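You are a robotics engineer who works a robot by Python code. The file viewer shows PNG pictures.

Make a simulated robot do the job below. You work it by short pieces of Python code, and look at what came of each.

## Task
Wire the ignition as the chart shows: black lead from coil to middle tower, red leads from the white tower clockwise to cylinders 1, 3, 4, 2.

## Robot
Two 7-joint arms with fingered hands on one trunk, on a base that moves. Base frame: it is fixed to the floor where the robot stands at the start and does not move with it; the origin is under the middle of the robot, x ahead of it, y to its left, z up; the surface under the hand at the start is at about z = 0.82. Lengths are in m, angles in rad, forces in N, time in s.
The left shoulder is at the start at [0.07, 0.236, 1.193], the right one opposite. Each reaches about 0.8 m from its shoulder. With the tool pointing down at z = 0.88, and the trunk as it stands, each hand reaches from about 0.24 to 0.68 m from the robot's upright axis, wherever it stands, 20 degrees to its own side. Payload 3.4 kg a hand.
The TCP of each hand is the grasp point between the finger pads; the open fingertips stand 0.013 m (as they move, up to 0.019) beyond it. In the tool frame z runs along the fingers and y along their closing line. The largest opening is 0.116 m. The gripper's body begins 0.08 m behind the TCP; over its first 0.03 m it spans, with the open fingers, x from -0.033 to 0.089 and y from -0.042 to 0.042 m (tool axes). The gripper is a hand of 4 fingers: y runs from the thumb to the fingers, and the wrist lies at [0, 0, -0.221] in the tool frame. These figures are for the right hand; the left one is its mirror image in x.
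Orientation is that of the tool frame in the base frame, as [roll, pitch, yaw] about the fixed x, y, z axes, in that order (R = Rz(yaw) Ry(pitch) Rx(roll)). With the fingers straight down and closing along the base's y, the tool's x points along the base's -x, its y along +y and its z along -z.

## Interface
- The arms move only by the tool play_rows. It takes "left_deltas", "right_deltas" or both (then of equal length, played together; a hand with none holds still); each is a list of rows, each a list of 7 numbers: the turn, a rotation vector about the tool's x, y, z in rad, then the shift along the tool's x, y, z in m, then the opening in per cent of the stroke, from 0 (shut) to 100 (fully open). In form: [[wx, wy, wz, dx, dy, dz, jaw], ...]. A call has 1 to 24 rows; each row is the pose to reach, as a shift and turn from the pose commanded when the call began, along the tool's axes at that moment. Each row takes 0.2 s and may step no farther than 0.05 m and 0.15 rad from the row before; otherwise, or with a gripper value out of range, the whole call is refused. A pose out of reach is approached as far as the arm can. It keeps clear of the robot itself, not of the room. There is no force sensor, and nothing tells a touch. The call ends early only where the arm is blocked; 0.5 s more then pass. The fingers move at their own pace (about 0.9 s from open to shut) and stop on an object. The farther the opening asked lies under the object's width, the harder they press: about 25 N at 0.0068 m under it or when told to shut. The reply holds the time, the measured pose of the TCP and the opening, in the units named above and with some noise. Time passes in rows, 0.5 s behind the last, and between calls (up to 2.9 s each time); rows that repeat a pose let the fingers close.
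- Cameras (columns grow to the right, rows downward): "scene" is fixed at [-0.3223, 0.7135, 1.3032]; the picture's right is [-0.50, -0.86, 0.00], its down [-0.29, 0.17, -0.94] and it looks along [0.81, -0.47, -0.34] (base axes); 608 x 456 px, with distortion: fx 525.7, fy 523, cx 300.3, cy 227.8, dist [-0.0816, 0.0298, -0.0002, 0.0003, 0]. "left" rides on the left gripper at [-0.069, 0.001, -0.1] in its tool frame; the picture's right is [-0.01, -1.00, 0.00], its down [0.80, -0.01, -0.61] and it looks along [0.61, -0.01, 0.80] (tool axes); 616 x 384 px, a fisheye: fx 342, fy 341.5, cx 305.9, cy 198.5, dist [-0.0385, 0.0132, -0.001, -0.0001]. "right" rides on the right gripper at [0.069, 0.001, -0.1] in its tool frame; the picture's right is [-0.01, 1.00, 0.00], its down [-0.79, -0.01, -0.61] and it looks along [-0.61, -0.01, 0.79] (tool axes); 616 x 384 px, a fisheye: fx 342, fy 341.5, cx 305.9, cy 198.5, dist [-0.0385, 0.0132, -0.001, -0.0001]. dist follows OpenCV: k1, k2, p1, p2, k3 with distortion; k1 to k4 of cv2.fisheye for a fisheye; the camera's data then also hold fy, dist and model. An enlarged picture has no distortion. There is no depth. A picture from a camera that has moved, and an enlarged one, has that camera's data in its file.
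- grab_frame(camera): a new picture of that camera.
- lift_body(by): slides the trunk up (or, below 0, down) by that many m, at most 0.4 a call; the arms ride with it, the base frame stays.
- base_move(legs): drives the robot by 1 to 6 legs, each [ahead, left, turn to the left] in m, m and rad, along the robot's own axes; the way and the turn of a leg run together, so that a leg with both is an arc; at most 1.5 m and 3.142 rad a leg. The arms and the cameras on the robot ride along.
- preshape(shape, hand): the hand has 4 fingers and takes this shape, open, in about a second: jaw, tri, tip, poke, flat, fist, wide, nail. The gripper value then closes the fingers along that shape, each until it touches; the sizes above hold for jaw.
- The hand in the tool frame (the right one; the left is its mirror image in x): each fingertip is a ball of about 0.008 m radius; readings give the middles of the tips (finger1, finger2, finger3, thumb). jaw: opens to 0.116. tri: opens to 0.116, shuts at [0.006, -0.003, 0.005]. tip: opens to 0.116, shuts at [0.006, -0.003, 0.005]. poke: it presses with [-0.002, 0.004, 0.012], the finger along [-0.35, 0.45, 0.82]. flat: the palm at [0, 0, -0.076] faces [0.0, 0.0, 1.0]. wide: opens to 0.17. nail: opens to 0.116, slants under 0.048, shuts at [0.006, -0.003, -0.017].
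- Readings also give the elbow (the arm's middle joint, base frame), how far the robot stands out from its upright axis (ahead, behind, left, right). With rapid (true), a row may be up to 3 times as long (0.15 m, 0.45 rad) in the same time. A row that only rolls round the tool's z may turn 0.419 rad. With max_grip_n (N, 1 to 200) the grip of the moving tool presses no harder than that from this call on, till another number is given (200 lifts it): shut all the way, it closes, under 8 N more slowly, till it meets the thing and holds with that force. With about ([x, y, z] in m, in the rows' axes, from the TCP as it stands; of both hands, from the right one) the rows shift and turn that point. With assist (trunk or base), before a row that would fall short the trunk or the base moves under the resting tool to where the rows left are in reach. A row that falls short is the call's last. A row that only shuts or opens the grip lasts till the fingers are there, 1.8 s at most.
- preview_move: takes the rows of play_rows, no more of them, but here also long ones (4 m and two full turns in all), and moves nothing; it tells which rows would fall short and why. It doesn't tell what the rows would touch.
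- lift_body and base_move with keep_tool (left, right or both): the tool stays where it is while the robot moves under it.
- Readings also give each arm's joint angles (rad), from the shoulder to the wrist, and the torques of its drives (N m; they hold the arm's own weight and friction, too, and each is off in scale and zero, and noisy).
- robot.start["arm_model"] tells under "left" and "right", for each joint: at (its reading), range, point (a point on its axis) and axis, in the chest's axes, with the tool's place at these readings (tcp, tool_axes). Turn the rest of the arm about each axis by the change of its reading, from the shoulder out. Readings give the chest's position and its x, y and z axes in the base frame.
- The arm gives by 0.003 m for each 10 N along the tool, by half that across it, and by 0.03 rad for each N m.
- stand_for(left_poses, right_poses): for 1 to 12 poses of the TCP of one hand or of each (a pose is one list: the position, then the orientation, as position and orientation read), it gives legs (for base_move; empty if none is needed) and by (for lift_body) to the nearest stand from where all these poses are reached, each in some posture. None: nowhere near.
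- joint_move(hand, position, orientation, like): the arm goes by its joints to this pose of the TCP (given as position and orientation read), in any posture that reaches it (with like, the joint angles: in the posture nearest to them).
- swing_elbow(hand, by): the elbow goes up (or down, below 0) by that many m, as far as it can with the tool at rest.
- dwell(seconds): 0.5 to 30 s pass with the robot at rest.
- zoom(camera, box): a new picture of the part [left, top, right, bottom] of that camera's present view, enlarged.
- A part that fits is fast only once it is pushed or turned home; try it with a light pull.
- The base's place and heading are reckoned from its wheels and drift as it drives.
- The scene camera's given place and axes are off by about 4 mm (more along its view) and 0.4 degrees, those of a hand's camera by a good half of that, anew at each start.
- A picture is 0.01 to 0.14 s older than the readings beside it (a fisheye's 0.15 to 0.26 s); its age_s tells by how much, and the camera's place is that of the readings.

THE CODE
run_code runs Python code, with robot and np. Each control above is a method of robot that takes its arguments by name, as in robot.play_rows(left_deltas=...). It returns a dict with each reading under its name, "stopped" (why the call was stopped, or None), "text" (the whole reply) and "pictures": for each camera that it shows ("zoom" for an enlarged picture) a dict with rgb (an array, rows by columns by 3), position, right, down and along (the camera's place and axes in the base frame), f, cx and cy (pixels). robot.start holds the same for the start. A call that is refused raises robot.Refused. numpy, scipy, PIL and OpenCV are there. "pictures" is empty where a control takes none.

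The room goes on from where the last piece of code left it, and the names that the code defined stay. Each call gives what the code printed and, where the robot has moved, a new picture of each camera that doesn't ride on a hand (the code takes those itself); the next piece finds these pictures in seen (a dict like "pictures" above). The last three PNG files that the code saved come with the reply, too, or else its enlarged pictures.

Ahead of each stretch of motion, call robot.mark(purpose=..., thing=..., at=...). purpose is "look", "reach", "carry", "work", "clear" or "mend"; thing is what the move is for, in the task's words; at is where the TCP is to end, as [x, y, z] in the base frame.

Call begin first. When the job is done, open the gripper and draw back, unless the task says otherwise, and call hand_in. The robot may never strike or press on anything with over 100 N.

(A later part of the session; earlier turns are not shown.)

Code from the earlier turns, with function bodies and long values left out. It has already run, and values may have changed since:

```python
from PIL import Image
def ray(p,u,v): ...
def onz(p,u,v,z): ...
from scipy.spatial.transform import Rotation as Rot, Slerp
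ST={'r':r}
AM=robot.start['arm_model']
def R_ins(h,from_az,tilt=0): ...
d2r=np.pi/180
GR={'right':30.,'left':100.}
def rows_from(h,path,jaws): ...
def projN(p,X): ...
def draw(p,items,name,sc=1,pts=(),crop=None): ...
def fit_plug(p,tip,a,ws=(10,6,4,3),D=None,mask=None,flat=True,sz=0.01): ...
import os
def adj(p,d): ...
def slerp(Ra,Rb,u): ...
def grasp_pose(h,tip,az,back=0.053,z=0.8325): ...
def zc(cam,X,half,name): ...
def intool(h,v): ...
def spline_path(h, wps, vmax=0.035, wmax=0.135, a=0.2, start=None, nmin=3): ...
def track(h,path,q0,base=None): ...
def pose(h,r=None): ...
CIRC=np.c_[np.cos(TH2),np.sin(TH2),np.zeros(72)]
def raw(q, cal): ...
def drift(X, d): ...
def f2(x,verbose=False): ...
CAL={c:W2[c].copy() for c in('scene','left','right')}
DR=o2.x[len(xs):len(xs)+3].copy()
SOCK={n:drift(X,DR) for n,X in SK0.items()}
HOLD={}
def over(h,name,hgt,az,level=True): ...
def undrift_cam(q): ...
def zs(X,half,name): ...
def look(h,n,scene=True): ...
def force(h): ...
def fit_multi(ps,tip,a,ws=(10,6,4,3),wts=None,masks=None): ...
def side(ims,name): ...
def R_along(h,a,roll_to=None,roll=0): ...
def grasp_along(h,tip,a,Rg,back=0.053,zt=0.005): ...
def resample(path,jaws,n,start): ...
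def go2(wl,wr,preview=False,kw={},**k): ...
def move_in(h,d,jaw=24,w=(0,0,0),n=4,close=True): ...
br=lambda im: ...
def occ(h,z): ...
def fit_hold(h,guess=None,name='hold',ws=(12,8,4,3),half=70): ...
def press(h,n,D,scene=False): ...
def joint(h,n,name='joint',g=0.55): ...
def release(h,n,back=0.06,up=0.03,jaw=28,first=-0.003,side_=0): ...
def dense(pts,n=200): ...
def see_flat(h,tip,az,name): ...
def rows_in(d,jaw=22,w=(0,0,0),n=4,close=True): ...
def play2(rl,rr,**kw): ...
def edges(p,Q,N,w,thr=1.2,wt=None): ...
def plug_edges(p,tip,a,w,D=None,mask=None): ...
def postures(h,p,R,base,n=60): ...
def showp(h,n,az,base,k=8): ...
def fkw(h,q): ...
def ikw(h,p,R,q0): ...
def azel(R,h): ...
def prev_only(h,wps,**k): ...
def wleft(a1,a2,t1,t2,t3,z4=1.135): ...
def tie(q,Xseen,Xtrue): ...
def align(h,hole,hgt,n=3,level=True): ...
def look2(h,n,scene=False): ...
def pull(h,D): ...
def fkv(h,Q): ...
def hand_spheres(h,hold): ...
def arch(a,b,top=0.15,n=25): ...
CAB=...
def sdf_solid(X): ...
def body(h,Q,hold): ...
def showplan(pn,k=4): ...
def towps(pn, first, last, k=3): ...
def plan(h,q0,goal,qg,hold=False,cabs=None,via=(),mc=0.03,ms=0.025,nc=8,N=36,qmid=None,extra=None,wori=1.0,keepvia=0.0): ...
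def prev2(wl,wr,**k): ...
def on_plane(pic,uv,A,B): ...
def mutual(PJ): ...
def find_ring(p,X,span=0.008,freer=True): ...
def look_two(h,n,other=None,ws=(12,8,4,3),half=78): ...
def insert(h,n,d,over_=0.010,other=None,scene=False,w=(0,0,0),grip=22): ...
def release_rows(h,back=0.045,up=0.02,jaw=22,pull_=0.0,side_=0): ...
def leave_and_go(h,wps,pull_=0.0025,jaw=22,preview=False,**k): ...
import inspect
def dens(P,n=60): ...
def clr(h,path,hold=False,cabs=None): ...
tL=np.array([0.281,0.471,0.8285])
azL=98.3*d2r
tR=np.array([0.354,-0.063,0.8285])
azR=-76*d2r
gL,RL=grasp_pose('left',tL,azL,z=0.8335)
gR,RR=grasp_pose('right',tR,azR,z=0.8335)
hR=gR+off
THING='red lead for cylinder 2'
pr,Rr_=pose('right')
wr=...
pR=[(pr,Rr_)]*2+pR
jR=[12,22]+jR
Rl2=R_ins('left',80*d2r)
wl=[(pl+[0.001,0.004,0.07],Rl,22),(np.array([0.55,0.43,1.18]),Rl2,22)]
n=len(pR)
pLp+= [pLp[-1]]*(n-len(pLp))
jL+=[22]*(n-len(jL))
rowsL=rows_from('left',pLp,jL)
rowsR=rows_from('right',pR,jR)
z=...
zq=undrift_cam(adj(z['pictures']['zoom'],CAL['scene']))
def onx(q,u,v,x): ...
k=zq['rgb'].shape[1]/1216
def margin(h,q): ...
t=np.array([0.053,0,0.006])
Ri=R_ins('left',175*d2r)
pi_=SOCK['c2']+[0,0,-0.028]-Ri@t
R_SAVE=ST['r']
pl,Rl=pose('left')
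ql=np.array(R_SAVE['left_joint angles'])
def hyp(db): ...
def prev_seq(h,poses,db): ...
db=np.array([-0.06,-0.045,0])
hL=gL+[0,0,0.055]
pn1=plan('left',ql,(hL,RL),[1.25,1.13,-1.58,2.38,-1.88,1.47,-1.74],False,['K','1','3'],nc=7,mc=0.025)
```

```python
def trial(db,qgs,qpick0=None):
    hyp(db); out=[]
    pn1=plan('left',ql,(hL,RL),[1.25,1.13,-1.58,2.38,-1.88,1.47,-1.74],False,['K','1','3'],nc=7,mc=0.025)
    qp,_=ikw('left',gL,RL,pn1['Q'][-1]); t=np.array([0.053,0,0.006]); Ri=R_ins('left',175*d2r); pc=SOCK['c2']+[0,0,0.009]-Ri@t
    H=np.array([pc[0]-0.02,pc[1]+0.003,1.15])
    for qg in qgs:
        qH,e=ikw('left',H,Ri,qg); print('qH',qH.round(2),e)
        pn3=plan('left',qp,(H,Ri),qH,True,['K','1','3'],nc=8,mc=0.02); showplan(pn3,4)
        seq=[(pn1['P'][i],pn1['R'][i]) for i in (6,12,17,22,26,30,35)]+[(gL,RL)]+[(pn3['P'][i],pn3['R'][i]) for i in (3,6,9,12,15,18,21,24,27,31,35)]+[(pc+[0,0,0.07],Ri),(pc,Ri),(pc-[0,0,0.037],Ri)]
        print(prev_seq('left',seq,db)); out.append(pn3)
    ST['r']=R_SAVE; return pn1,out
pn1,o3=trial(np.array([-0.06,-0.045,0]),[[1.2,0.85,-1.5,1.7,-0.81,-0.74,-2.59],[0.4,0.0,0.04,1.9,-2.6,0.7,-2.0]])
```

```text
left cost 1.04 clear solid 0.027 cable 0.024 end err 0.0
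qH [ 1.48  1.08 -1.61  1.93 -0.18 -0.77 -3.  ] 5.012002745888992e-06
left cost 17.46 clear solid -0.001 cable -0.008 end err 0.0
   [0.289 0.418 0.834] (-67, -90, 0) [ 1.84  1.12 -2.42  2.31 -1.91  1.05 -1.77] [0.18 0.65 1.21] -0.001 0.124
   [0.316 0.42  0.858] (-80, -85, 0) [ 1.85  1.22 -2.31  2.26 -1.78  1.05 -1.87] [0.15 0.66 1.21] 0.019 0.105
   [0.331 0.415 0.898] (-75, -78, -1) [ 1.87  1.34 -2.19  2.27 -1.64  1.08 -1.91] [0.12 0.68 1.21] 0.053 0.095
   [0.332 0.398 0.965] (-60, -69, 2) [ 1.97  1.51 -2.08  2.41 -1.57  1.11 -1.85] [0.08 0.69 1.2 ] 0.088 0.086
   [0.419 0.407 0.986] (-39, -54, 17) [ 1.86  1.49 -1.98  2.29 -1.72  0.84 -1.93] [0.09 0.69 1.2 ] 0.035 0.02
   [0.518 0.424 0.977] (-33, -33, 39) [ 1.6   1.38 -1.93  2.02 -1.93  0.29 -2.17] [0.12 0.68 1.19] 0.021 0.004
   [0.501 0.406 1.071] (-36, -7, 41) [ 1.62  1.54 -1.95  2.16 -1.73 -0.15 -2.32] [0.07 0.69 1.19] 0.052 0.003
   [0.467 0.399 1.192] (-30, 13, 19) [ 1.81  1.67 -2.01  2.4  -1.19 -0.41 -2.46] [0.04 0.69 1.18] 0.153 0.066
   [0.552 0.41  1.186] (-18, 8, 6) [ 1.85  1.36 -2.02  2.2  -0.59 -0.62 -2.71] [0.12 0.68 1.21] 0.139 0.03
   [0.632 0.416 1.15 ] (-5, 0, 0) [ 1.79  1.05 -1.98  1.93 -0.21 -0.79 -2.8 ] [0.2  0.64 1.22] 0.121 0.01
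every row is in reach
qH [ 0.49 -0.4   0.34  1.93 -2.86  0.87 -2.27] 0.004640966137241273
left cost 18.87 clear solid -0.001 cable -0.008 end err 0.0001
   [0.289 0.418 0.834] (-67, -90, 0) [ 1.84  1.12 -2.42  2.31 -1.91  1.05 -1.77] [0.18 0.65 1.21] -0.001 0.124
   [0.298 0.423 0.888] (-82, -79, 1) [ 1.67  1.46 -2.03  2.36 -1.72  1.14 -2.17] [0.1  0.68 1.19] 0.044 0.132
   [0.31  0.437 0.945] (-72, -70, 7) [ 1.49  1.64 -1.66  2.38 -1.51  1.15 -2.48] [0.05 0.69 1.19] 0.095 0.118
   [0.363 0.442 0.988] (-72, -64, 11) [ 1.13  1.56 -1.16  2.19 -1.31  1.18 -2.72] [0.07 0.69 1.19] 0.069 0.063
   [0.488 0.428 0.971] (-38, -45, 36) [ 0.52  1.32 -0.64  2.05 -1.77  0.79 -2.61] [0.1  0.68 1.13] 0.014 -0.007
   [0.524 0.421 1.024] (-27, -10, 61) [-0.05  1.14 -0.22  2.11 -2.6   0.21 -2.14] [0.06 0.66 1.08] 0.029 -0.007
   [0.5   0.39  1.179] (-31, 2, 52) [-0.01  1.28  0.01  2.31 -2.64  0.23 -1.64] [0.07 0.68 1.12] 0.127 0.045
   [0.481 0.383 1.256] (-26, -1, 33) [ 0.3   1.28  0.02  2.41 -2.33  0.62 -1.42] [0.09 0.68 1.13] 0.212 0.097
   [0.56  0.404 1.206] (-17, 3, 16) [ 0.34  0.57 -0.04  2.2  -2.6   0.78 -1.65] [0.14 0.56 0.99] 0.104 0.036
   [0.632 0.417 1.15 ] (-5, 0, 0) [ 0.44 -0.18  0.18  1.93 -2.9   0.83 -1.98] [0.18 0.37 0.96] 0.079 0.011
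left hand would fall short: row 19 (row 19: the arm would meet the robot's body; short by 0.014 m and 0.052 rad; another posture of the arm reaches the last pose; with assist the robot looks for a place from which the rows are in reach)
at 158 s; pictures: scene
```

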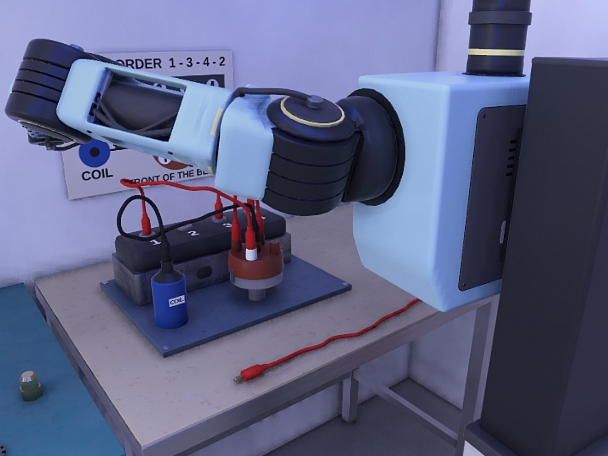

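```python
db=np.array([-0.09,-0.04,0]); hyp(db)
pn1=plan('left',ql,(hL,RL),[1.25,1.13,-1.58,2.38,-1.88,1.47,-1.74],False,['K','1','3'],nc=7,mc=0.025); showplan(pn1,5)
qp,_=ikw('left',gL,RL,pn1['Q'][-1]); t=np.array([0.053,0,0.006]); Ri=R_ins('left',175*d2r); pc=SOCK['c2']+[0,0,0.009]-Ri@t
H=np.array([pc[0]-0.04,pc[1]+0.006,1.15]); qH,e=ikw('left',H,Ri,[1.7,1.0,-2.0,1.8,-0.3,-0.8,-2.7]); print(qH.round(2))
pn3=plan('left',qp,(H,Ri),qH,True,['K','1','3'],via=[(0.12,gL+[0.01,-0.01,0.06],None,1.0),(0.35,np.array([0.36,0.39,1.0]),None,1.0),(0.6,np.array([0.43,0.39,1.13]),None,1.0)],nc=8,mc=0.02,keepvia=0.05); showplan(pn3,3)
seq=[(pn1['P'][i],pn1['R'][i]) for i in (6,12,17,22,26,30,35)]+[(gL,RL)]+[(pn3['P'][i],pn3['R'][i]) for i in (3,6,9,12,15,18,21,24,27,31,35)]+[(pc+[0,0,0.07],Ri),(pc,Ri),(pc-[0,0,0.037],Ri)]
print(prev_seq('left',seq,db))
T=track('left',[(H,Ri),(pc+[0,0,0.07],Ri),(pc,Ri),(pc-[0,0,0.037],Ri)],pn3['Q'][-1])
for t_ in T: print(t_[0].round(2),t_[2].round(2))
ST['r']=R_SAVE
```

```text
left cost 0.98 clear solid 0.035 cable 0.025 end err 0.0
   [0.456 0.388 1.184] (-101, 0, 0) [ 1.94  0.84 -2.3   1.1  -2.73 -1.65 -0.27] [0.2  0.61 1.25] 0.142 0.051
   [0.433 0.339 1.127] (-89, 1, 4) [ 1.96  1.04 -2.32  1.57 -2.75 -1.19 -0.51] [0.16 0.65 1.24] 0.096 0.028
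   [0.409 0.3   1.072] (-76, -5, 8) [ 1.97  1.17 -2.39  1.93 -2.7  -0.73 -0.77] [0.13 0.67 1.23] 0.061 0.027
   [0.389 0.284 1.016] (-65, -16, 12) [ 1.97  1.24 -2.44  2.18 -2.57 -0.28 -1.05] [0.11 0.67 1.22] 0.035 0.034
   [0.369 0.293 0.967] (-57, -31, 15) [ 1.96  1.27 -2.44  2.33 -2.34  0.13 -1.33] [0.11 0.68 1.22] 0.045 0.056
   [0.343 0.322 0.93 ] (-52, -50, 14) [ 1.97  1.26 -2.38  2.39 -2.08  0.52 -1.57] [0.11 0.67 1.22] 0.062 0.074
   [0.316 0.367 0.905] (-51, -69, 9) [ 1.95  1.23 -2.31  2.37 -1.86  0.88 -1.75] [0.12 0.67 1.22] 0.062 0.099
   [0.289 0.419 0.889] (-52, -90, 0) [ 1.92  1.13 -2.27  2.29 -1.71  1.19 -1.87] [0.14 0.66 1.23] 0.053 0.132
   [0.289 0.419 0.889] (-52, -90, 0) [ 1.92  1.13 -2.27  2.29 -1.71  1.19 -1.87] [0.14 0.66 1.23] 0.053 0.132
[ 1.79  1.01 -1.98  1.89 -0.21 -0.78 -2.79]
left cost 1.13 clear solid -0.001 cable 0.006 end err 0.0
   [0.289 0.418 0.834] (-68, -90, 0) [ 1.79  1.05 -2.33  2.2  -1.84  1.06 -1.82] [0.16 0.65 1.21] -0.001 0.124
   [0.312 0.409 0.874] (-64, -80, 2) [ 1.87  1.2  -2.27  2.23 -1.74  1.   -1.91] [0.13 0.67 1.21] 0.031 0.123
   [0.335 0.4   0.915] (-61, -70, 5) [ 1.93  1.32 -2.22  2.25 -1.63  0.93 -1.99] [0.1  0.68 1.21] 0.065 0.09
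   [0.357 0.392 0.957] (-59, -59, 6) [ 1.98  1.42 -2.18  2.25 -1.51  0.85 -2.06] [0.07 0.69 1.21] 0.067 0.068
   [0.379 0.386 0.999] (-56, -48, 7) [ 2.01  1.49 -2.14  2.24 -1.39  0.75 -2.13] [0.06 0.69 1.2 ] 0.056 0.043
   [0.4   0.381 1.041] (-54, -38, 8) [ 2.03  1.53 -2.11  2.23 -1.26  0.63 -2.19] [0.04 0.69 1.2 ] 0.062 0.034
   [0.421 0.378 1.081] (-51, -27, 7) [ 2.03  1.55 -2.09  2.21 -1.12  0.49 -2.25] [0.04 0.69 1.2 ] 0.066 0.026
   [0.446 0.378 1.114] (-48, -18, 6) [ 2.02  1.54 -2.08  2.19 -0.97  0.32 -2.33] [0.04 0.69 1.2 ] 0.076 0.022
   [0.477 0.385 1.135] (-42, -10, 5) [ 1.99  1.49 -2.08  2.15 -0.82  0.12 -2.44] [0.06 0.69 1.2 ] 0.093 0.022
   [0.513 0.397 1.144] (-34, -5, 3) [ 1.95  1.4  -2.09  2.1  -0.65 -0.11 -2.56] [0.08 0.69 1.21] 0.102 0.028
   [0.55  0.41  1.147] (-24, -2, 2) [ 1.9   1.29 -2.07  2.04 -0.49 -0.35 -2.66] [0.11 0.68 1.22] 0.114 0.022
   [0.588 0.418 1.149] (-13, 0, 1) [ 1.85  1.13 -2.04  1.96 -0.33 -0.61 -2.73] [0.14 0.66 1.22] 0.117 0.007
   [0.612 0.419 1.15 ] (-5, 0, 0) [ 1.82  1.01 -2.01  1.89 -0.21 -0.79 -2.77] [0.17 0.64 1.23] 0.123 0.01
every row is in reach
[ 1.82  1.01 -2.01  1.89 -0.21 -0.79 -2.77] [0.17 0.64 1.23]
[ 1.61  0.84 -2.    1.62 -0.44 -0.77 -2.55] [0.21 0.61 1.19]
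[ 1.45  0.76 -2.    1.49 -0.62 -0.82 -2.39] [0.22 0.59 1.16]
[ 1.36  0.71 -2.01  1.39 -0.7  -0.84 -2.31] [0.23 0.58 1.14]
at 158 s; pictures: scene
```

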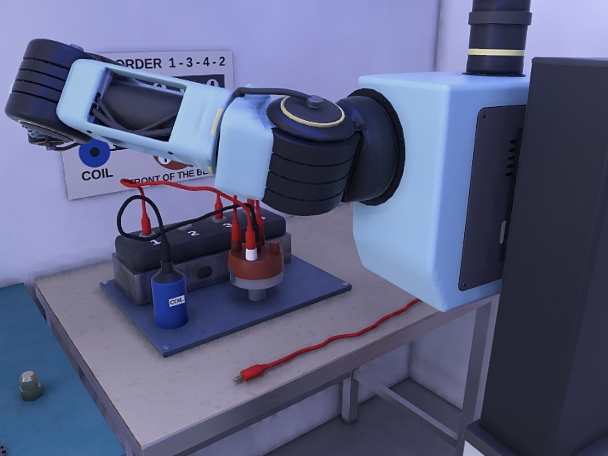

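```python
robot.mark(purpose='reach',thing=THING,at=gR.tolist())
r=robot.base_move(legs=[[-0.09,-0.04,0.0]]); ST['r']=r; print(r['stopped'],r['chest position'],r['left_position'],r['right_position'],[ (k,r[k]) for k in r if 'base' in k])
zR,vR=see_flat('right',tR,azR,'r'); draw(zR,[vR],'fit2')
zl=zc('left',SOCK['mid']+[0,0,0.02],110,'l')
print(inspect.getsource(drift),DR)
```

```text
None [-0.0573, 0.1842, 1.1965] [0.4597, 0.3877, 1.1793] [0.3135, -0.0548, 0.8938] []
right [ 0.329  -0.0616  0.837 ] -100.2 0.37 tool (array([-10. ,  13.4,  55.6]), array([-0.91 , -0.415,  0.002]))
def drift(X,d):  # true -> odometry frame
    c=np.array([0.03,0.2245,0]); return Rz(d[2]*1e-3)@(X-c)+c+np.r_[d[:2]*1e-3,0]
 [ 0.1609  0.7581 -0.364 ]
at 160 s; pictures: scene, fit2.png, l.png
```

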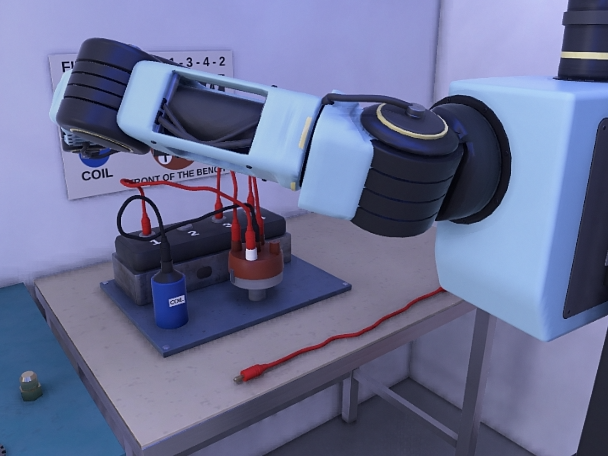

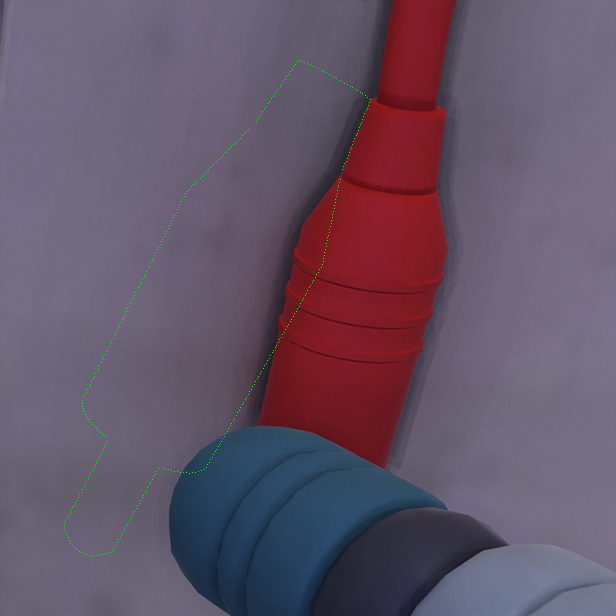

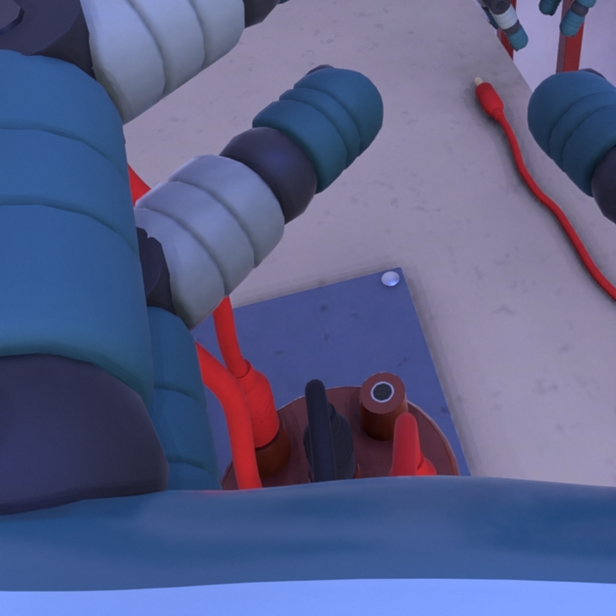

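```python
tl_=onz(zR,408,105,0.8285); bt=onz(zR,325,450,0.8285); a=(bt-tl_)/np.linalg.norm(bt-tl_); tR=tl_+0.058*a; azR=np.arctan2(a[1],a[0]); print(tR,azR/d2r)
z_=occ('right',zc('right',tR-0.03*a,62,'r')); os.remove('r.png'); vR=fit_plug(z_,tR,a,ws=(12,8,4,3),flat=True,sz=0.05); print(vR['tip'],np.arctan2(vR['a'][1],vR['a'][0])/d2r,vR['res'],intool('right',vR))
q=zc('left',SOCK['t2'],30,'l'); os.remove('l.png'); fr=find_ring(q,SOCK['t2']); print(fr['X'],fr['rad'],fr['n'],(fr['X']-SOCK['t2'])*1e3)
side([draw(z_,[vR],None),draw(q,[],None,pts=projN(q,fr['X']+fr['rad']*CIRC[::2]))],'fit2')
```

```text
[ 0.3601 -0.0631  0.8285] -80.6072705827928
[ 0.3595 -0.063   0.8276] -81.45649373774206 0.4979989528396178 (array([-18.8,  42.6,  65.1]), array([-0.995, -0.1  ,  0.002]))
[0.4727 0.3034 0.9501] 0.003977895488436172 72 [-1.7016  1.8277  0.    ]
at 160 s; pictures: fit2.png
```

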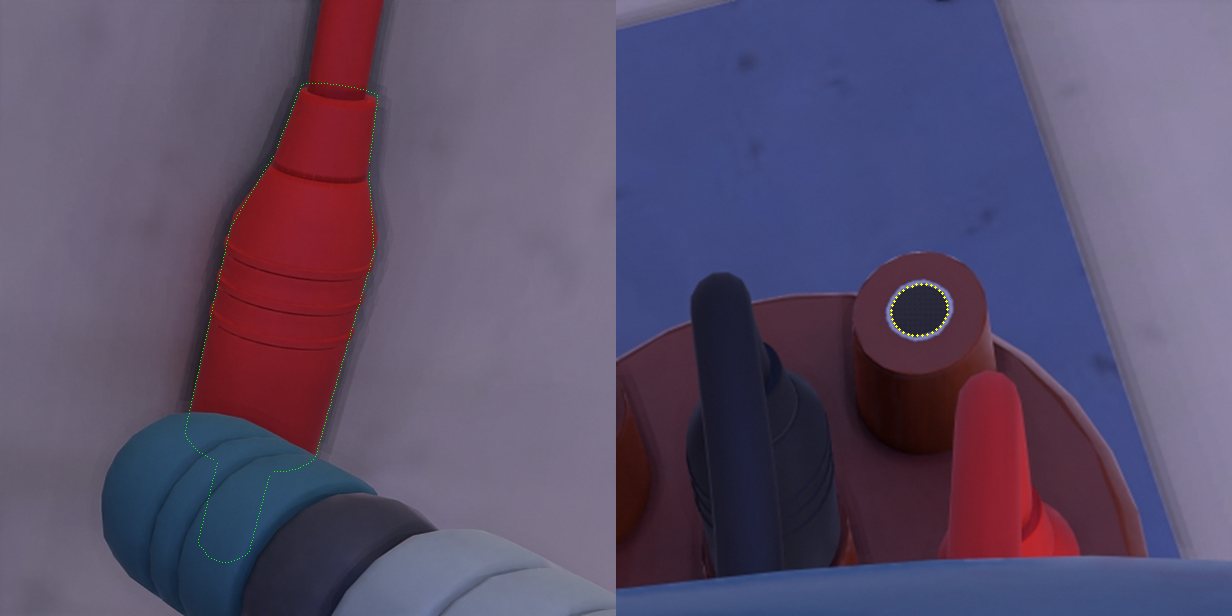

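```python
tR=vR['tip']; azR=np.arctan2(vR['a'][1],vR['a'][0]); gR,RR=grasp_pose('right',tR,azR,z=0.8335); hR=gR+[0,0,0.055]
pl,Rl=pose('left'); ql=np.array(ST['r']['left_joint angles'])
pn1=plan('left',ql,(hL,RL),[1.9,1.13,-2.27,2.29,-1.71,1.19,-1.87],False,['K','1','3'],nc=7,mc=0.025)
wl=towps(pn1,pl,(hL,RL),4); wl=[(w[0],w[1],22+6*min(1,i/5)) for i,w in enumerate(wl)]
wr=[(hR,RR,28)]
PJ=go2(wl,wr,preview=True); print(clr('left',PJ['left'][0])); print(mutual(PJ).min())
```

```text
left cost 0.98 clear solid 0.035 cable 0.025 end err 0.0
21 rows: every row is in reach
left fingertips at the last pose, as now bent (base frame): [[0.312, 0.401, 0.883], [0.307, 0.439, 0.883], [0.265, 0.433, 0.883], [0.271, 0.395, 0.883]]
right fingertips at the last pose, as now bent (base frame): [[0.372, 0.012, 0.884], [0.377, -0.026, 0.884], [0.33, -0.032, 0.884], [0.324, 0.004, 0.884]]
(['K', '1', '3', '4'], array([[135, 127, 114, 100,  88,  70,  49,  35,  34,  40,  44,  52,  60,  63,  68,  62,  58,  56,  54,  54,  54],
       [ 68,  58,  42,  28,  36,  43,  40,  48,  60,  73,  82,  89,  98, 107, 118, 129, 142, 152, 155, 155, 156],
       [ 45,  39,  32,  27,  23,  22,  22,  26,  35,  45,  55,  64,  70,  78,  87,  98, 110, 121, 129, 133, 132],
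       [ 57,  51,  42,  34,  36,  45,  59,  72,  84,  95, 105, 114, 121, 128, 136, 145, 156, 165, 173, 177, 179],
       [100,  94,  84,  73,  66,  66,  72,  83,  94, 104, 112, 120, 129, 139, 150, 162, 175, 187, 196, 201, 203]]))
0.204
at 160 s; pictures: scene
```

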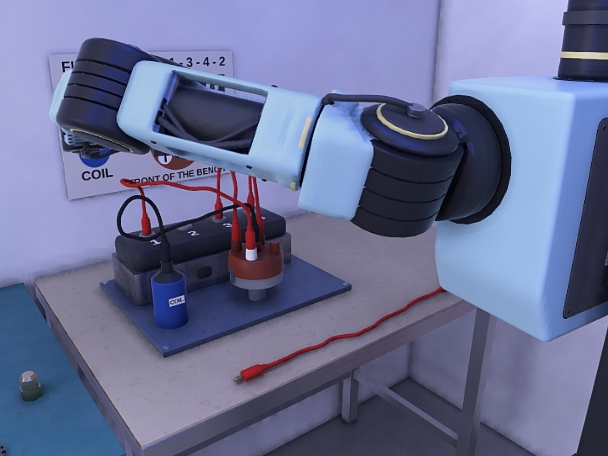

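```python
robot.mark(purpose='reach',thing=THING+', both plugs',at=gL.tolist())
r=go2(wl,wr); print(r['left_joint angles'],r['right_joint angles'],r['left_position'],r['right_position'],r['chest position'])
zL,vL=see_flat('left',tL,azL,'l'); zR,vR=see_flat('right',tR,azR,'r'); side([draw(zL,[vL],None),draw(zR,[vR],None)],'fit2')
```

```text
[1.895, 1.143, -2.238, 2.299, -1.728, 1.208, -1.861] [0.82, 0.892, -1.0, 2.046, -1.99, 1.721, -2.295] [0.287, 0.4173, 0.8889] [0.3498, -0.0094, 0.89] [-0.0566, 0.1839, 1.1972]
left [0.2768 0.4843 0.813 ] 98.3 0.58 tool (array([68.2, -2.3, 75.1]), array([1.   , 0.   , 0.002]))
right [ 0.3587 -0.0625  0.8292] -81.6 0.54 tool (array([-53.3,   0. ,  60.8]), array([-1.   , -0.003, -0.003]))
at 165 s; pictures: scene, fit2.png
```

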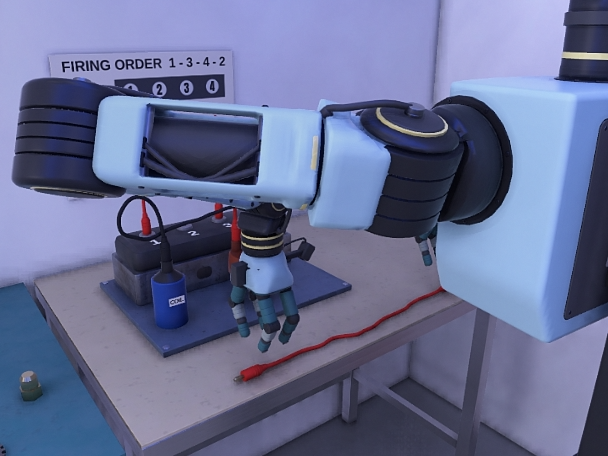

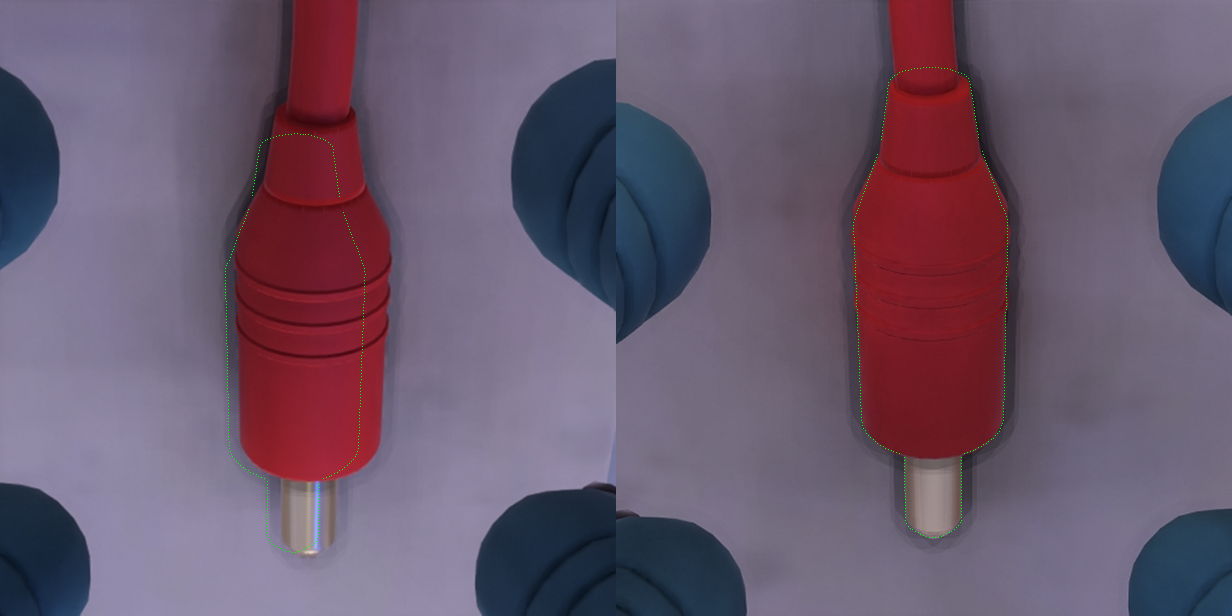

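```python
tl_=onz(zL,315,118,0.8285); bt=onz(zL,308,545,0.8285); a=(bt-tl_)/np.linalg.norm(bt-tl_); t0=tl_+0.058*a; print(t0,np.linalg.norm(bt-tl_))
vL=fit_plug(zL,t0,a,ws=(7,5,4,3),flat=True,sz=0.05); print(vL['tip'],np.arctan2(vL['a'][1],vL['a'][0])/d2r,vL['res'],intool('left',vL)); draw(zL,[vL],'fit2')
```

```text
[0.2763 0.4737 0.8285] 0.05666435060758495
[0.2763 0.4735 0.8269] 98.22294695460064 0.5526963411435455 (array([57.5, -4.2, 61.2]), array([1.   , 0.001, 0.01 ]))
at 165 s; pictures: fit2.png
```

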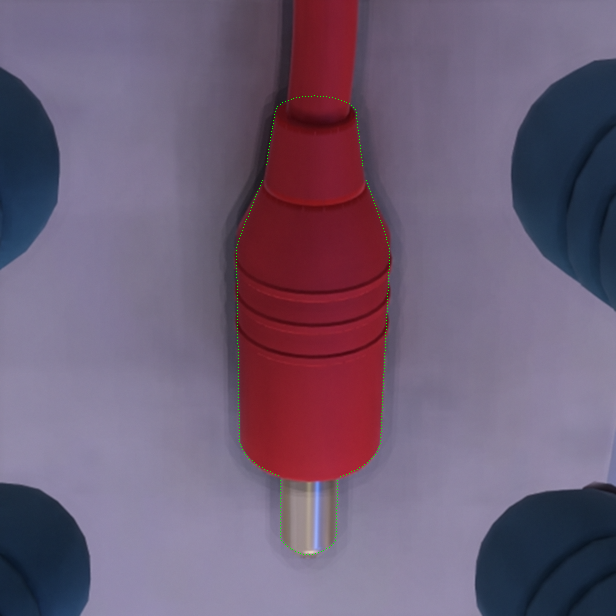

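```python
rl=rows_in([0.0038,-0.0042,0.0554],jaw=22); rr2=rows_in([-0.0005,0.0,0.0562],jaw=22)
print(robot.preview_move(left_deltas=rl,right_deltas=rr2)['text'].split('\n')[0])
r=robot.play_rows(left_deltas=rl,right_deltas=rr2,max_grip_n=10); ST['r']=r; GR['left']=GR['right']=0; print(r['stopped'],r['left_position'],r['right_position'],r['left_fingertips'],r['right_fingertips'])
z1,v1=fit_hold('left',(np.array([0.053,0,0.005]),np.array([1.,0,0])),ws=(8,5,4,3)); z2,v2=fit_hold('right',(np.array([-0.053,0,0.005]),np.array([-1.,0,0])),ws=(8,5,4,3)); os.remove('hold.png')
side([draw(z1,[v1],None),draw(z2,[v2],None)],'fit2')
```

```text
every row is in reach
None [0.2824, 0.4197, 0.8341] [0.3499, -0.0119, 0.8342] [[-0.0191, 0.0109, 0.0051], [0.0192, 0.0162, 0.005], [0.0188, -0.0159, 0.0051], [-0.0184, -0.0096, 0.0045]] [[0.0185, 0.0115, 0.0053], [-0.0188, 0.016, 0.0046], [-0.0189, -0.0149, 0.005], [0.0186, -0.0097, 0.0053]]
hold [59.6 -0.3 10.6] [ 0.997 -0.014 -0.069] tip [0.2717 0.4772 0.8237] axis [-0.1578  0.9852  0.0675] res 0.59 82
hold [-53.9  -0.2   6.2] [-0.999 -0.013 -0.034] tip [ 0.3582 -0.0644  0.8288] axis [ 0.137  -0.9902  0.0262] res 0.93 194
at 167 s; pictures: scene, fit2.png
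```

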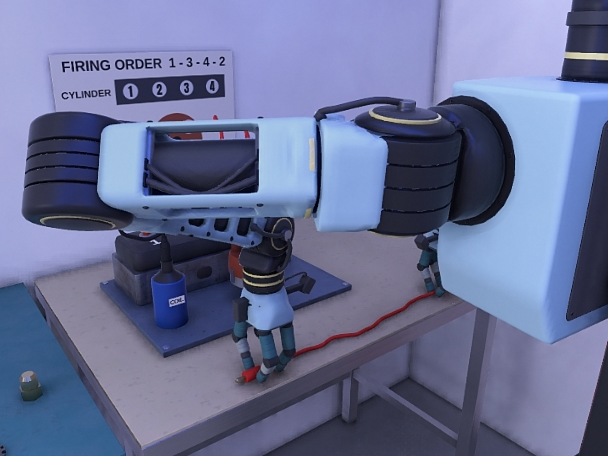

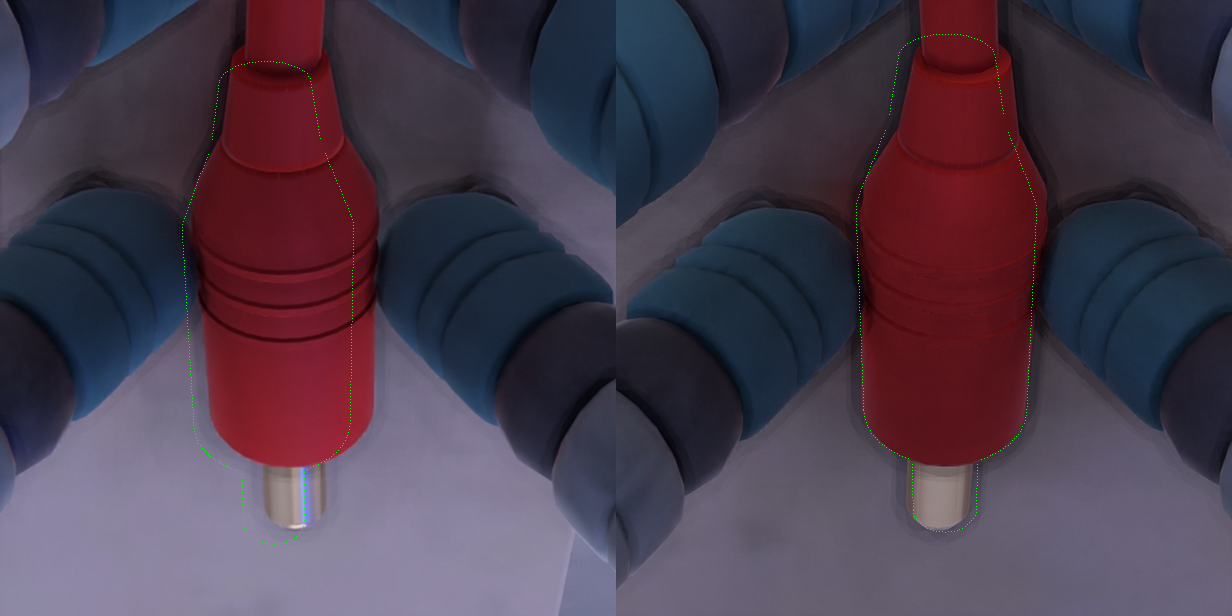

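```python
def hold_from_px(h,z,tail,tip,zt=0.005):
    p,R=pose(h); out=[]
    for u,v in (tail,tip):
        o,d=ray(z,u,v); s_=(zt-(o-p)@R[:,2])/(d@R[:,2]); out.append(R.T@(o+d*s_-p))
    a=(out[1]-out[0])/np.linalg.norm(out[1]-out[0]); return out[0]+0.058*a,a
gl=hold_from_px('left',z1,(283,66),(294,515)); gr=hold_from_px('right',z2,(961-616,68),(938-616,518)); print(gl,gr)
z1,v1=fit_hold('left',gl,ws=(8,5,4,3)); z2,v2=fit_hold('right',gr,ws=(8,5,4,3)); os.remove('hold.png')
side([draw(z1,[v1],None),draw(z2,[v2],None)],'fit2'); print(robot.preview_move(left_deltas=[[0,0,0,0,0,0,0]],right_deltas=[[0,0,0,0,0,0,0]])['text'])
```

```text
(array([ 0.0523, -0.0026,  0.005 ]), array([ 0.9997, -0.0227, -0.    ])) (array([-0.0532, -0.0009,  0.005 ]), array([-0.9989, -0.046 ,  0.    ]))
hold [53.6 -2.7  6.5] [ 0.997 -0.032 -0.064] tip [0.2701 0.4709 0.8278] axis [-0.1755  0.9825  0.0618] res 0.85 287
hold [-53.  -1.   6.] [-0.999 -0.05  -0.011] tip [ 0.3572 -0.0636  0.8291] axis [ 0.0997 -0.995   0.0036] res 0.49 247
every row is in reach
left fingertips at the last pose, as now bent (base frame): [[0.298, 0.403, 0.826], [0.297, 0.442, 0.828], [0.266, 0.437, 0.828], [0.278, 0.4, 0.826]]
right fingertips at the last pose, as now bent (base frame): [[0.36, 0.01, 0.827], [0.37, -0.027, 0.828], [0.339, -0.032, 0.829], [0.34, 0.006, 0.826]]
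at 167 s; pictures: scene, fit2.png
```

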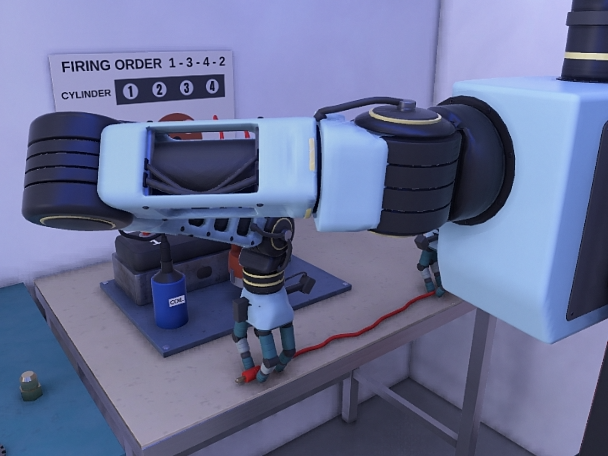

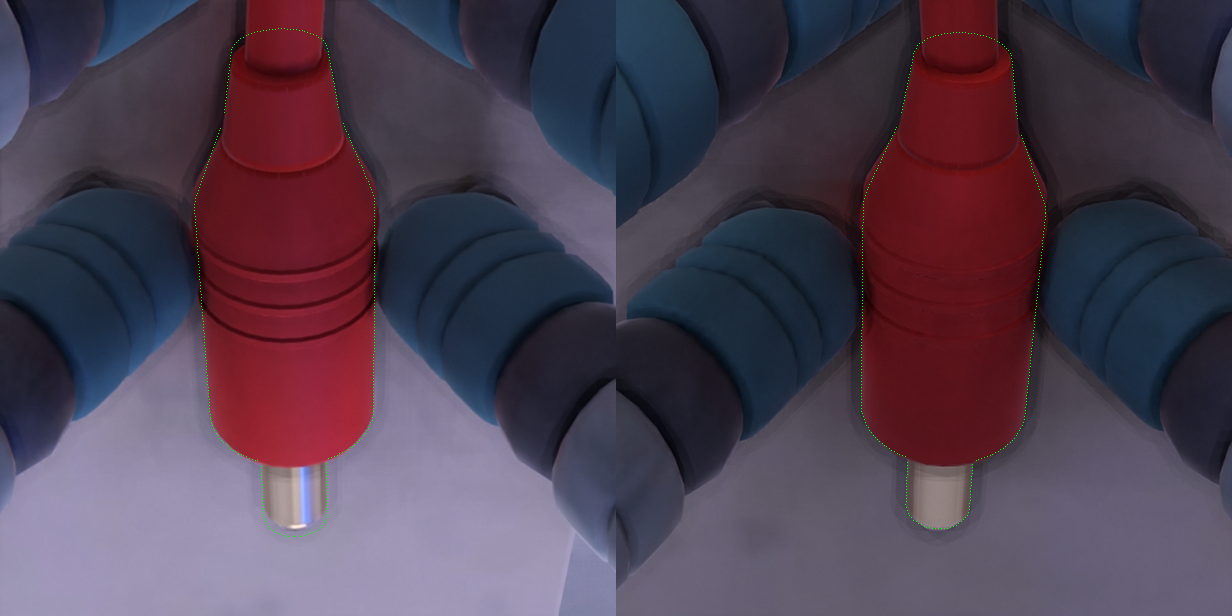

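```python
HOLD['left']=(np.array([0.0527,-0.0026,0.0057]),np.array([0.999,-0.03,-0.01]))
pl,Rl=pose('left'); pr,Rr_=pose('right'); ql=np.array(ST['r']['left_joint angles']); qr=np.array(ST['r']['right_joint angles'])
DRF=np.array([-0.001,0.002,0]); 
for k_ in ('t2','c2'): SOCK[k_]=SOCK[k_]+DRF
pc,Ri=over('left','c2',0.009,175,False); H=np.array([pc[0]-0.03,pc[1]+0.008,1.15]); qH,e=ikw('left',H,Ri,[1.8,1.0,-2.0,1.8,-0.3,-0.8,-2.7])
pn3=plan('left',ql,(H,Ri),qH,True,['K','1','3'],via=[(0.12,pl+[0.01,-0.01,0.06],None,1.0),(0.35,np.array([0.36,0.39,1.0]),None,1.0),(0.6,np.array([0.43,0.39,1.13]),None,1.0)],nc=8,mc=0.022,keepvia=0.05); showplan(pn3,5)
p2,R2=over('right','t2',0.009,-118,False); q2,e=ikw('right',p2,R2,[0.42,0.2,-0.75,1.66,-1.9,0.4,-2.3]); print(q2.round(2),e)
pn4=plan('right',qr,(p2,R2),q2,True,['K','1','3','4'],via=[(0.15,pr+[0.005,0.02,0.05],None,1.0),(0.85,p2+[-0.02,-0.04,0.025],None,1.0)],nc=8,mc=0.022,keepvia=0.2); showplan(pn4,5)
wl=towps(pn3,pl,(H,Ri),3); wr=towps(pn4,pr,(p2,R2),3)
PJ=go2(wl,wr,preview=True); print(mutual(PJ))
def tails(PJ):
    out=[]
    for (a_,Ra),(b_,Rb) in zip(PJ['left'][0],PJ['right'][0]):
        A=a_+Ra@np.array([-0.025,0,0.005]); Bq=b_+Rb@np.array([0.025,0,0.005]); out.append(np.linalg.norm(A-Bq))
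    return np.round(out,3)
print(tails(PJ)); print(clr('left',PJ['left'][0],True)); print(clr('right',PJ['right'][0],True))
```

```text
left cost 1.06 clear solid -0.0 cable 0.01 end err 0.0
   [0.279 0.419 0.835] (31, -89, 0) [ 1.66  1.13 -2.17  2.23 -1.89  1.14 -1.83] [0.14 0.66 1.19] -0.0 0.135
   [0.321 0.403 0.905] (-60, -73, 5) [ 1.79  1.33 -2.1   2.27 -1.7   1.01 -1.96] [0.1  0.68 1.2 ] 0.057 0.105
   [0.36  0.391 0.976] (-57, -56, 8) [ 1.89  1.47 -2.04  2.26 -1.49  0.85 -2.07] [0.06 0.69 1.2 ] 0.069 0.062
   [0.398 0.382 1.047] (-53, -38, 8) [ 1.95  1.54 -2.01  2.23 -1.27  0.65 -2.16] [0.04 0.69 1.2 ] 0.067 0.038
   [0.439 0.379 1.11 ] (-49, -21, 7) [ 1.98  1.53 -2.    2.18 -1.04  0.4  -2.28] [0.04 0.69 1.2 ] 0.076 0.027
   [0.493 0.39  1.143] (-39, -8, 5) [ 1.94  1.44 -2.03  2.1  -0.78  0.06 -2.45] [0.06 0.69 1.21] 0.101 0.03
   [0.558 0.412 1.149] (-24, -2, 2) [ 1.88  1.27 -2.04  2.   -0.51 -0.33 -2.64] [0.11 0.67 1.22] 0.118 0.021
   [0.622 0.426 1.15 ] (-5, 0, 0) [ 1.8   0.99 -2.    1.82 -0.22 -0.74 -2.76] [0.17 0.63 1.22] 0.122 0.018
   [0.622 0.426 1.15 ] (-5, 0, 0) [ 1.8   0.99 -2.    1.82 -0.22 -0.74 -2.76] [0.17 0.63 1.22] 0.122 0.018
[ 0.45  0.24 -0.75  1.66 -1.75  0.39 -2.43] 4.532290349133605e-05
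right cost 0.62 clear solid -0.0 cable 0.024 end err 0.0
   [ 0.346 -0.012  0.835] (61, -90, 0) [ 0.76  0.88 -1.09  1.97 -2.09  1.59 -2.33] [ 0.15 -0.25  1.06] -0.0 0.292
   [0.362 0.024 0.873] (78, -77, 4) [ 0.74  0.89 -0.96  2.   -1.95  1.48 -2.3 ] [ 0.15 -0.25  1.07] 0.028 0.269
   [0.381 0.067 0.907] (76, -64, 7) [ 0.71  0.86 -0.87  1.99 -1.86  1.34 -2.28] [ 0.15 -0.25  1.06] 0.052 0.245
   [0.4   0.115 0.937] (75, -50, 8) [ 0.67  0.8  -0.8   1.97 -1.81  1.18 -2.26] [ 0.15 -0.23  1.05] 0.073 0.197
   [0.42  0.162 0.966] (73, -36, 8) [ 0.62  0.7  -0.75  1.93 -1.78  1.01 -2.25] [ 0.15 -0.21  1.03] 0.096 0.146
   [0.438 0.209 0.995] (71, -23, 7) [ 0.58  0.58 -0.73  1.88 -1.77  0.82 -2.26] [ 0.16 -0.19  1.01] 0.079 0.101
   [0.455 0.254 1.014] (68, -10, 4) [ 0.52  0.43 -0.73  1.79 -1.77  0.62 -2.32] [ 0.15 -0.15  0.98] 0.032 0.06
   [0.471 0.298 1.012] (62, 0, 0) [ 0.45  0.24 -0.75  1.66 -1.75  0.39 -2.43] [ 0.15 -0.1   0.96] 0.006 0.024
   [0.471 0.298 1.012] (62, 0, 0) [ 0.45  0.24 -0.75  1.66 -1.75  0.39 -2.43] [ 0.15 -0.1   0.96] 0.006 0.024
21 rows: every row is in reach
left fingertips at the last pose, as now bent (base frame): [[0.634, 0.438, 1.167], [0.632, 0.444, 1.129], [0.63, 0.412, 1.129], [0.632, 0.418, 1.167]]
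right fingertips at the last pose, as now bent (base frame): [[0.487, 0.299, 1.027], [0.49, 0.295, 0.989], [0.462, 0.309, 0.989], [0.469, 0.309, 1.026]]
[0.248 0.248 0.247 0.247 0.25  0.254 0.251 0.236 0.223 0.213 0.206 0.197 0.186 0.172 0.158 0.147 0.138 0.135 0.133 0.124 0.12 ]
[0.382 0.373 0.359 0.34  0.319 0.299 0.281 0.265 0.253 0.244 0.238 0.235 0.232 0.23  0.229 0.23  0.233 0.235 0.237 0.239 0.24 ]
(['K', '1', '3', '4'], array([[  2,  10,  24,  44,  68,  75,  68,  60,  66,  69,  70,  78,  90, 101, 106, 115, 116, 116, 119, 121, 122],
       [159, 160, 156, 141, 115,  93,  79,  74,  71,  65,  64,  60,  58,  62,  73,  73,  70,  72,  76,  80,  81],
       [133, 132, 132, 116,  94,  80,  61,  46,  38,  36,  27,  25,  21,  30,  43,  39,  27,  25,  29,  33,  35],
       [186, 187, 179, 158, 136, 122, 111, 103,  93,  82,  74,  66,  53,  38,  26,  24,  16,  10,  14,  18,  18],
       [210, 208, 198, 183, 165, 152, 143, 129, 118, 109, 103, 100,  93,  80,  75,  74,  67,  65,  66,  68,  69]]))
(['K', '1', '3', '4'], array([[  2,   6,  14,  25,  35,  45,  54,  63,  71,  80,  90,  99,  93,  82,  66,  45,  24,  11,   8,   7,   6],
       [290, 287, 280, 272, 265, 257, 249, 232, 209, 188, 167, 147, 129, 112,  96,  82,  64,  46,  34,  26,  24],
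       [297, 293, 287, 280, 272, 265, 258, 243, 221, 200, 180, 161, 144, 125, 107,  90,  72,  54,  40,  32,  29],
       [325, 321, 315, 307, 299, 291, 282, 265, 242, 221, 200, 181, 162, 144, 127, 109,  92,  77,  66,  59,  57],
       [287, 283, 277, 269, 260, 252, 239, 222, 201, 180, 159, 139, 121, 104,  87,  70,  54,  40,  31,  26,  24]]))
at 167 s; pictures: scene
```

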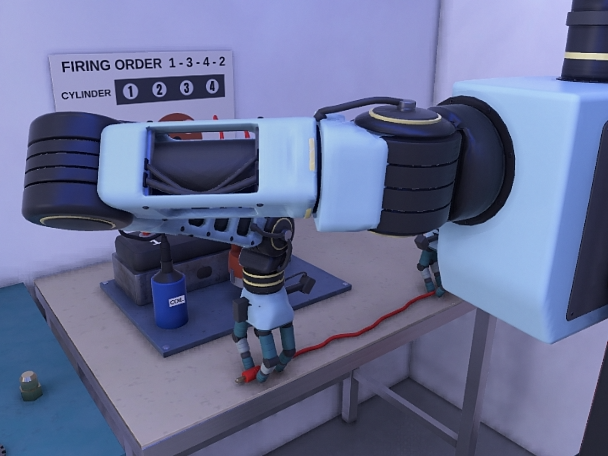

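```python
robot.mark(purpose='carry',thing=THING+' to its tower and cylinder 2',at=p2.tolist())
r=go2(wl,wr); print(r['left_joint angles'],r['right_joint angles'],r['left_position'],r['right_position'],r['left_fingertips'],r['right_fingertips'])
l=robot.grab_frame(camera='left')['pictures']['left']; rr_=robot.grab_frame(camera='right')['pictures']['right']
side([l['rgb'],rr_['rgb']],'lr')
res=look_two('right','t2','scene')
```

```text
[1.974, 0.937, -2.227, 1.831, -0.251, -0.773, -2.604] [0.428, 0.244, -0.75, 1.665, -1.759, 0.377, -2.447] [0.6255, 0.429, 1.1462] [0.4726, 0.2991, 1.0065] [[-0.0191, 0.0099, 0.0053], [0.0191, 0.0147, 0.0053], [0.0197, -0.0118, 0.004], [-0.0189, -0.0079, 0.0067]] [[0.0189, 0.0111, 0.0061], [-0.0187, 0.014, 0.0039], [-0.019, -0.013, 0.0041], [0.0182, -0.0076, 0.0066]]
ring [0.4728 0.3027 0.9501] 3.96 72 vs map [-0.6 -0.9  0. ]
one view: hold (array([-52.5,  -1.2,   7.1]), array([-0.999, -0.046,  0.011])) res 0.47 tip-hole [4.2 0.8 4. ] axis [-0.036  0.027 -0.999]
other ring [0.4751 0.301  0.9501] 4.0 72
two views: hold (array([-52.9,  -1.3,   7. ]), array([-0.999, -0.047, -0.001])) tip-hole [3.7 0.7 3.9] axis [-0.042  0.017 -0.999] [[0.7, -2.3], [0.1, 0.8]]
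at 172 s; pictures: scene, lr.png, fit2.png
```

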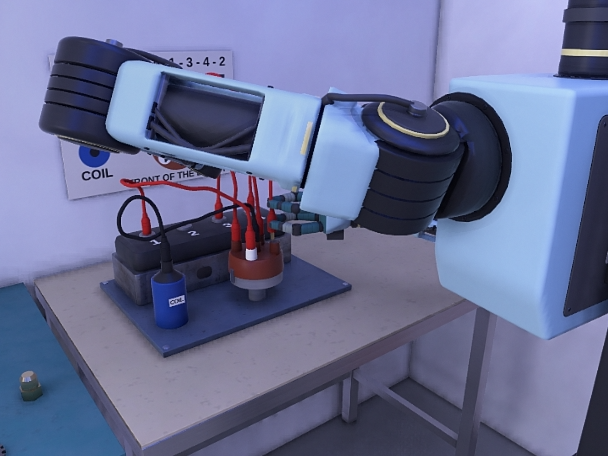

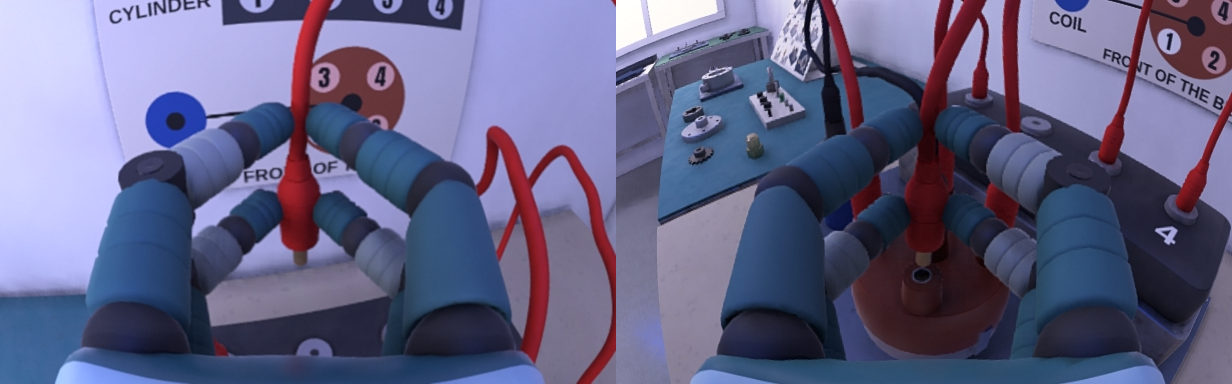

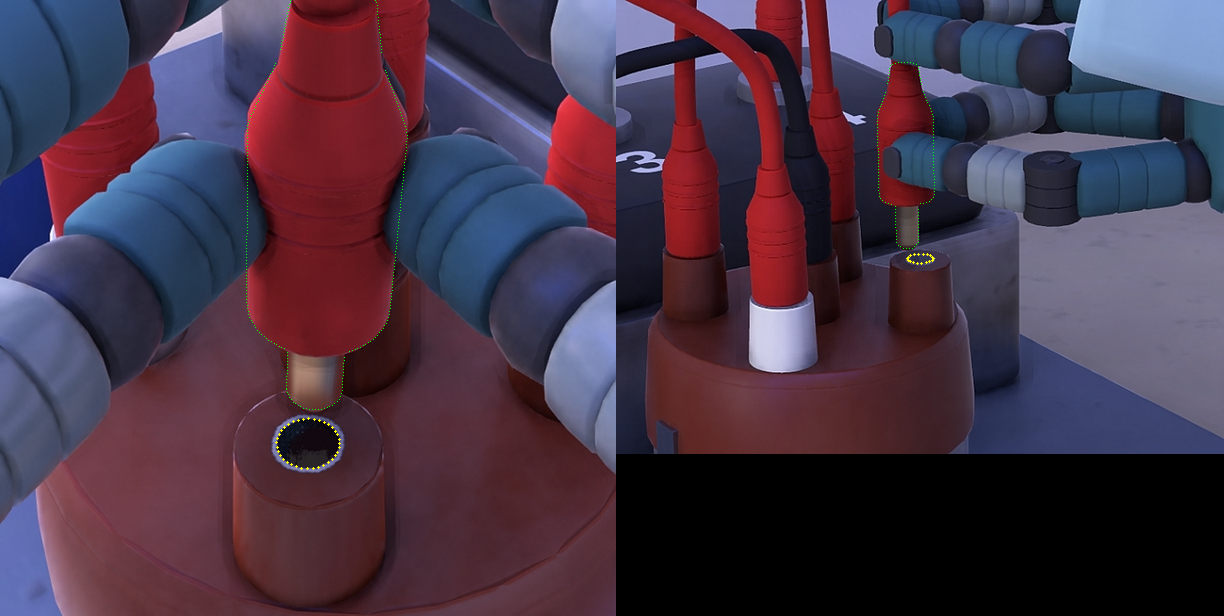

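```python
v1,v,fr,_,_=res; p0,R0=pose('right'); aw=(v1['a']+v['a'])/2; w=R0.T@np.cross(aw,[0,0,-1.])*0.8
t=np.array([-0.0527,-0.0012,0.007]); HOLD['right']=(t,R0.T@aw); d=np.array([0.0039,0.0007,0.0039])+np.cross(w,t); print(w,d)
insert('right','t2',d,over_=0.012,w=tuple(w))
q=zs(SOCK['t2']+[0,0,0.012],38,'sK1'); draw(q,[],'sK1',sc=2); print(ST['r']['right_joint angles'])
```

```text
[-0.0002 -0.0004 -0.036 ] [0.0039 0.0026 0.0039]
entered: asked 8.8 went 7.9 force [-0.9 -1.2 -1.5]
pressed: asked 31.8 went 20.5 seat at 19.8 force [ -3.3  -2.4 -20.1]
TCP [0.4689 0.2959 0.9846] [[0.0193, 0.011, 0.0043], [-0.0193, 0.0132, 0.0035], [-0.019, -0.013, 0.0041], [0.0182, -0.0076, 0.0066]]
[0.389, 0.236, -0.747, 1.614, -1.592, 0.36, -2.698]
at 175 s; pictures: scene, joint.png, sK1.png
```

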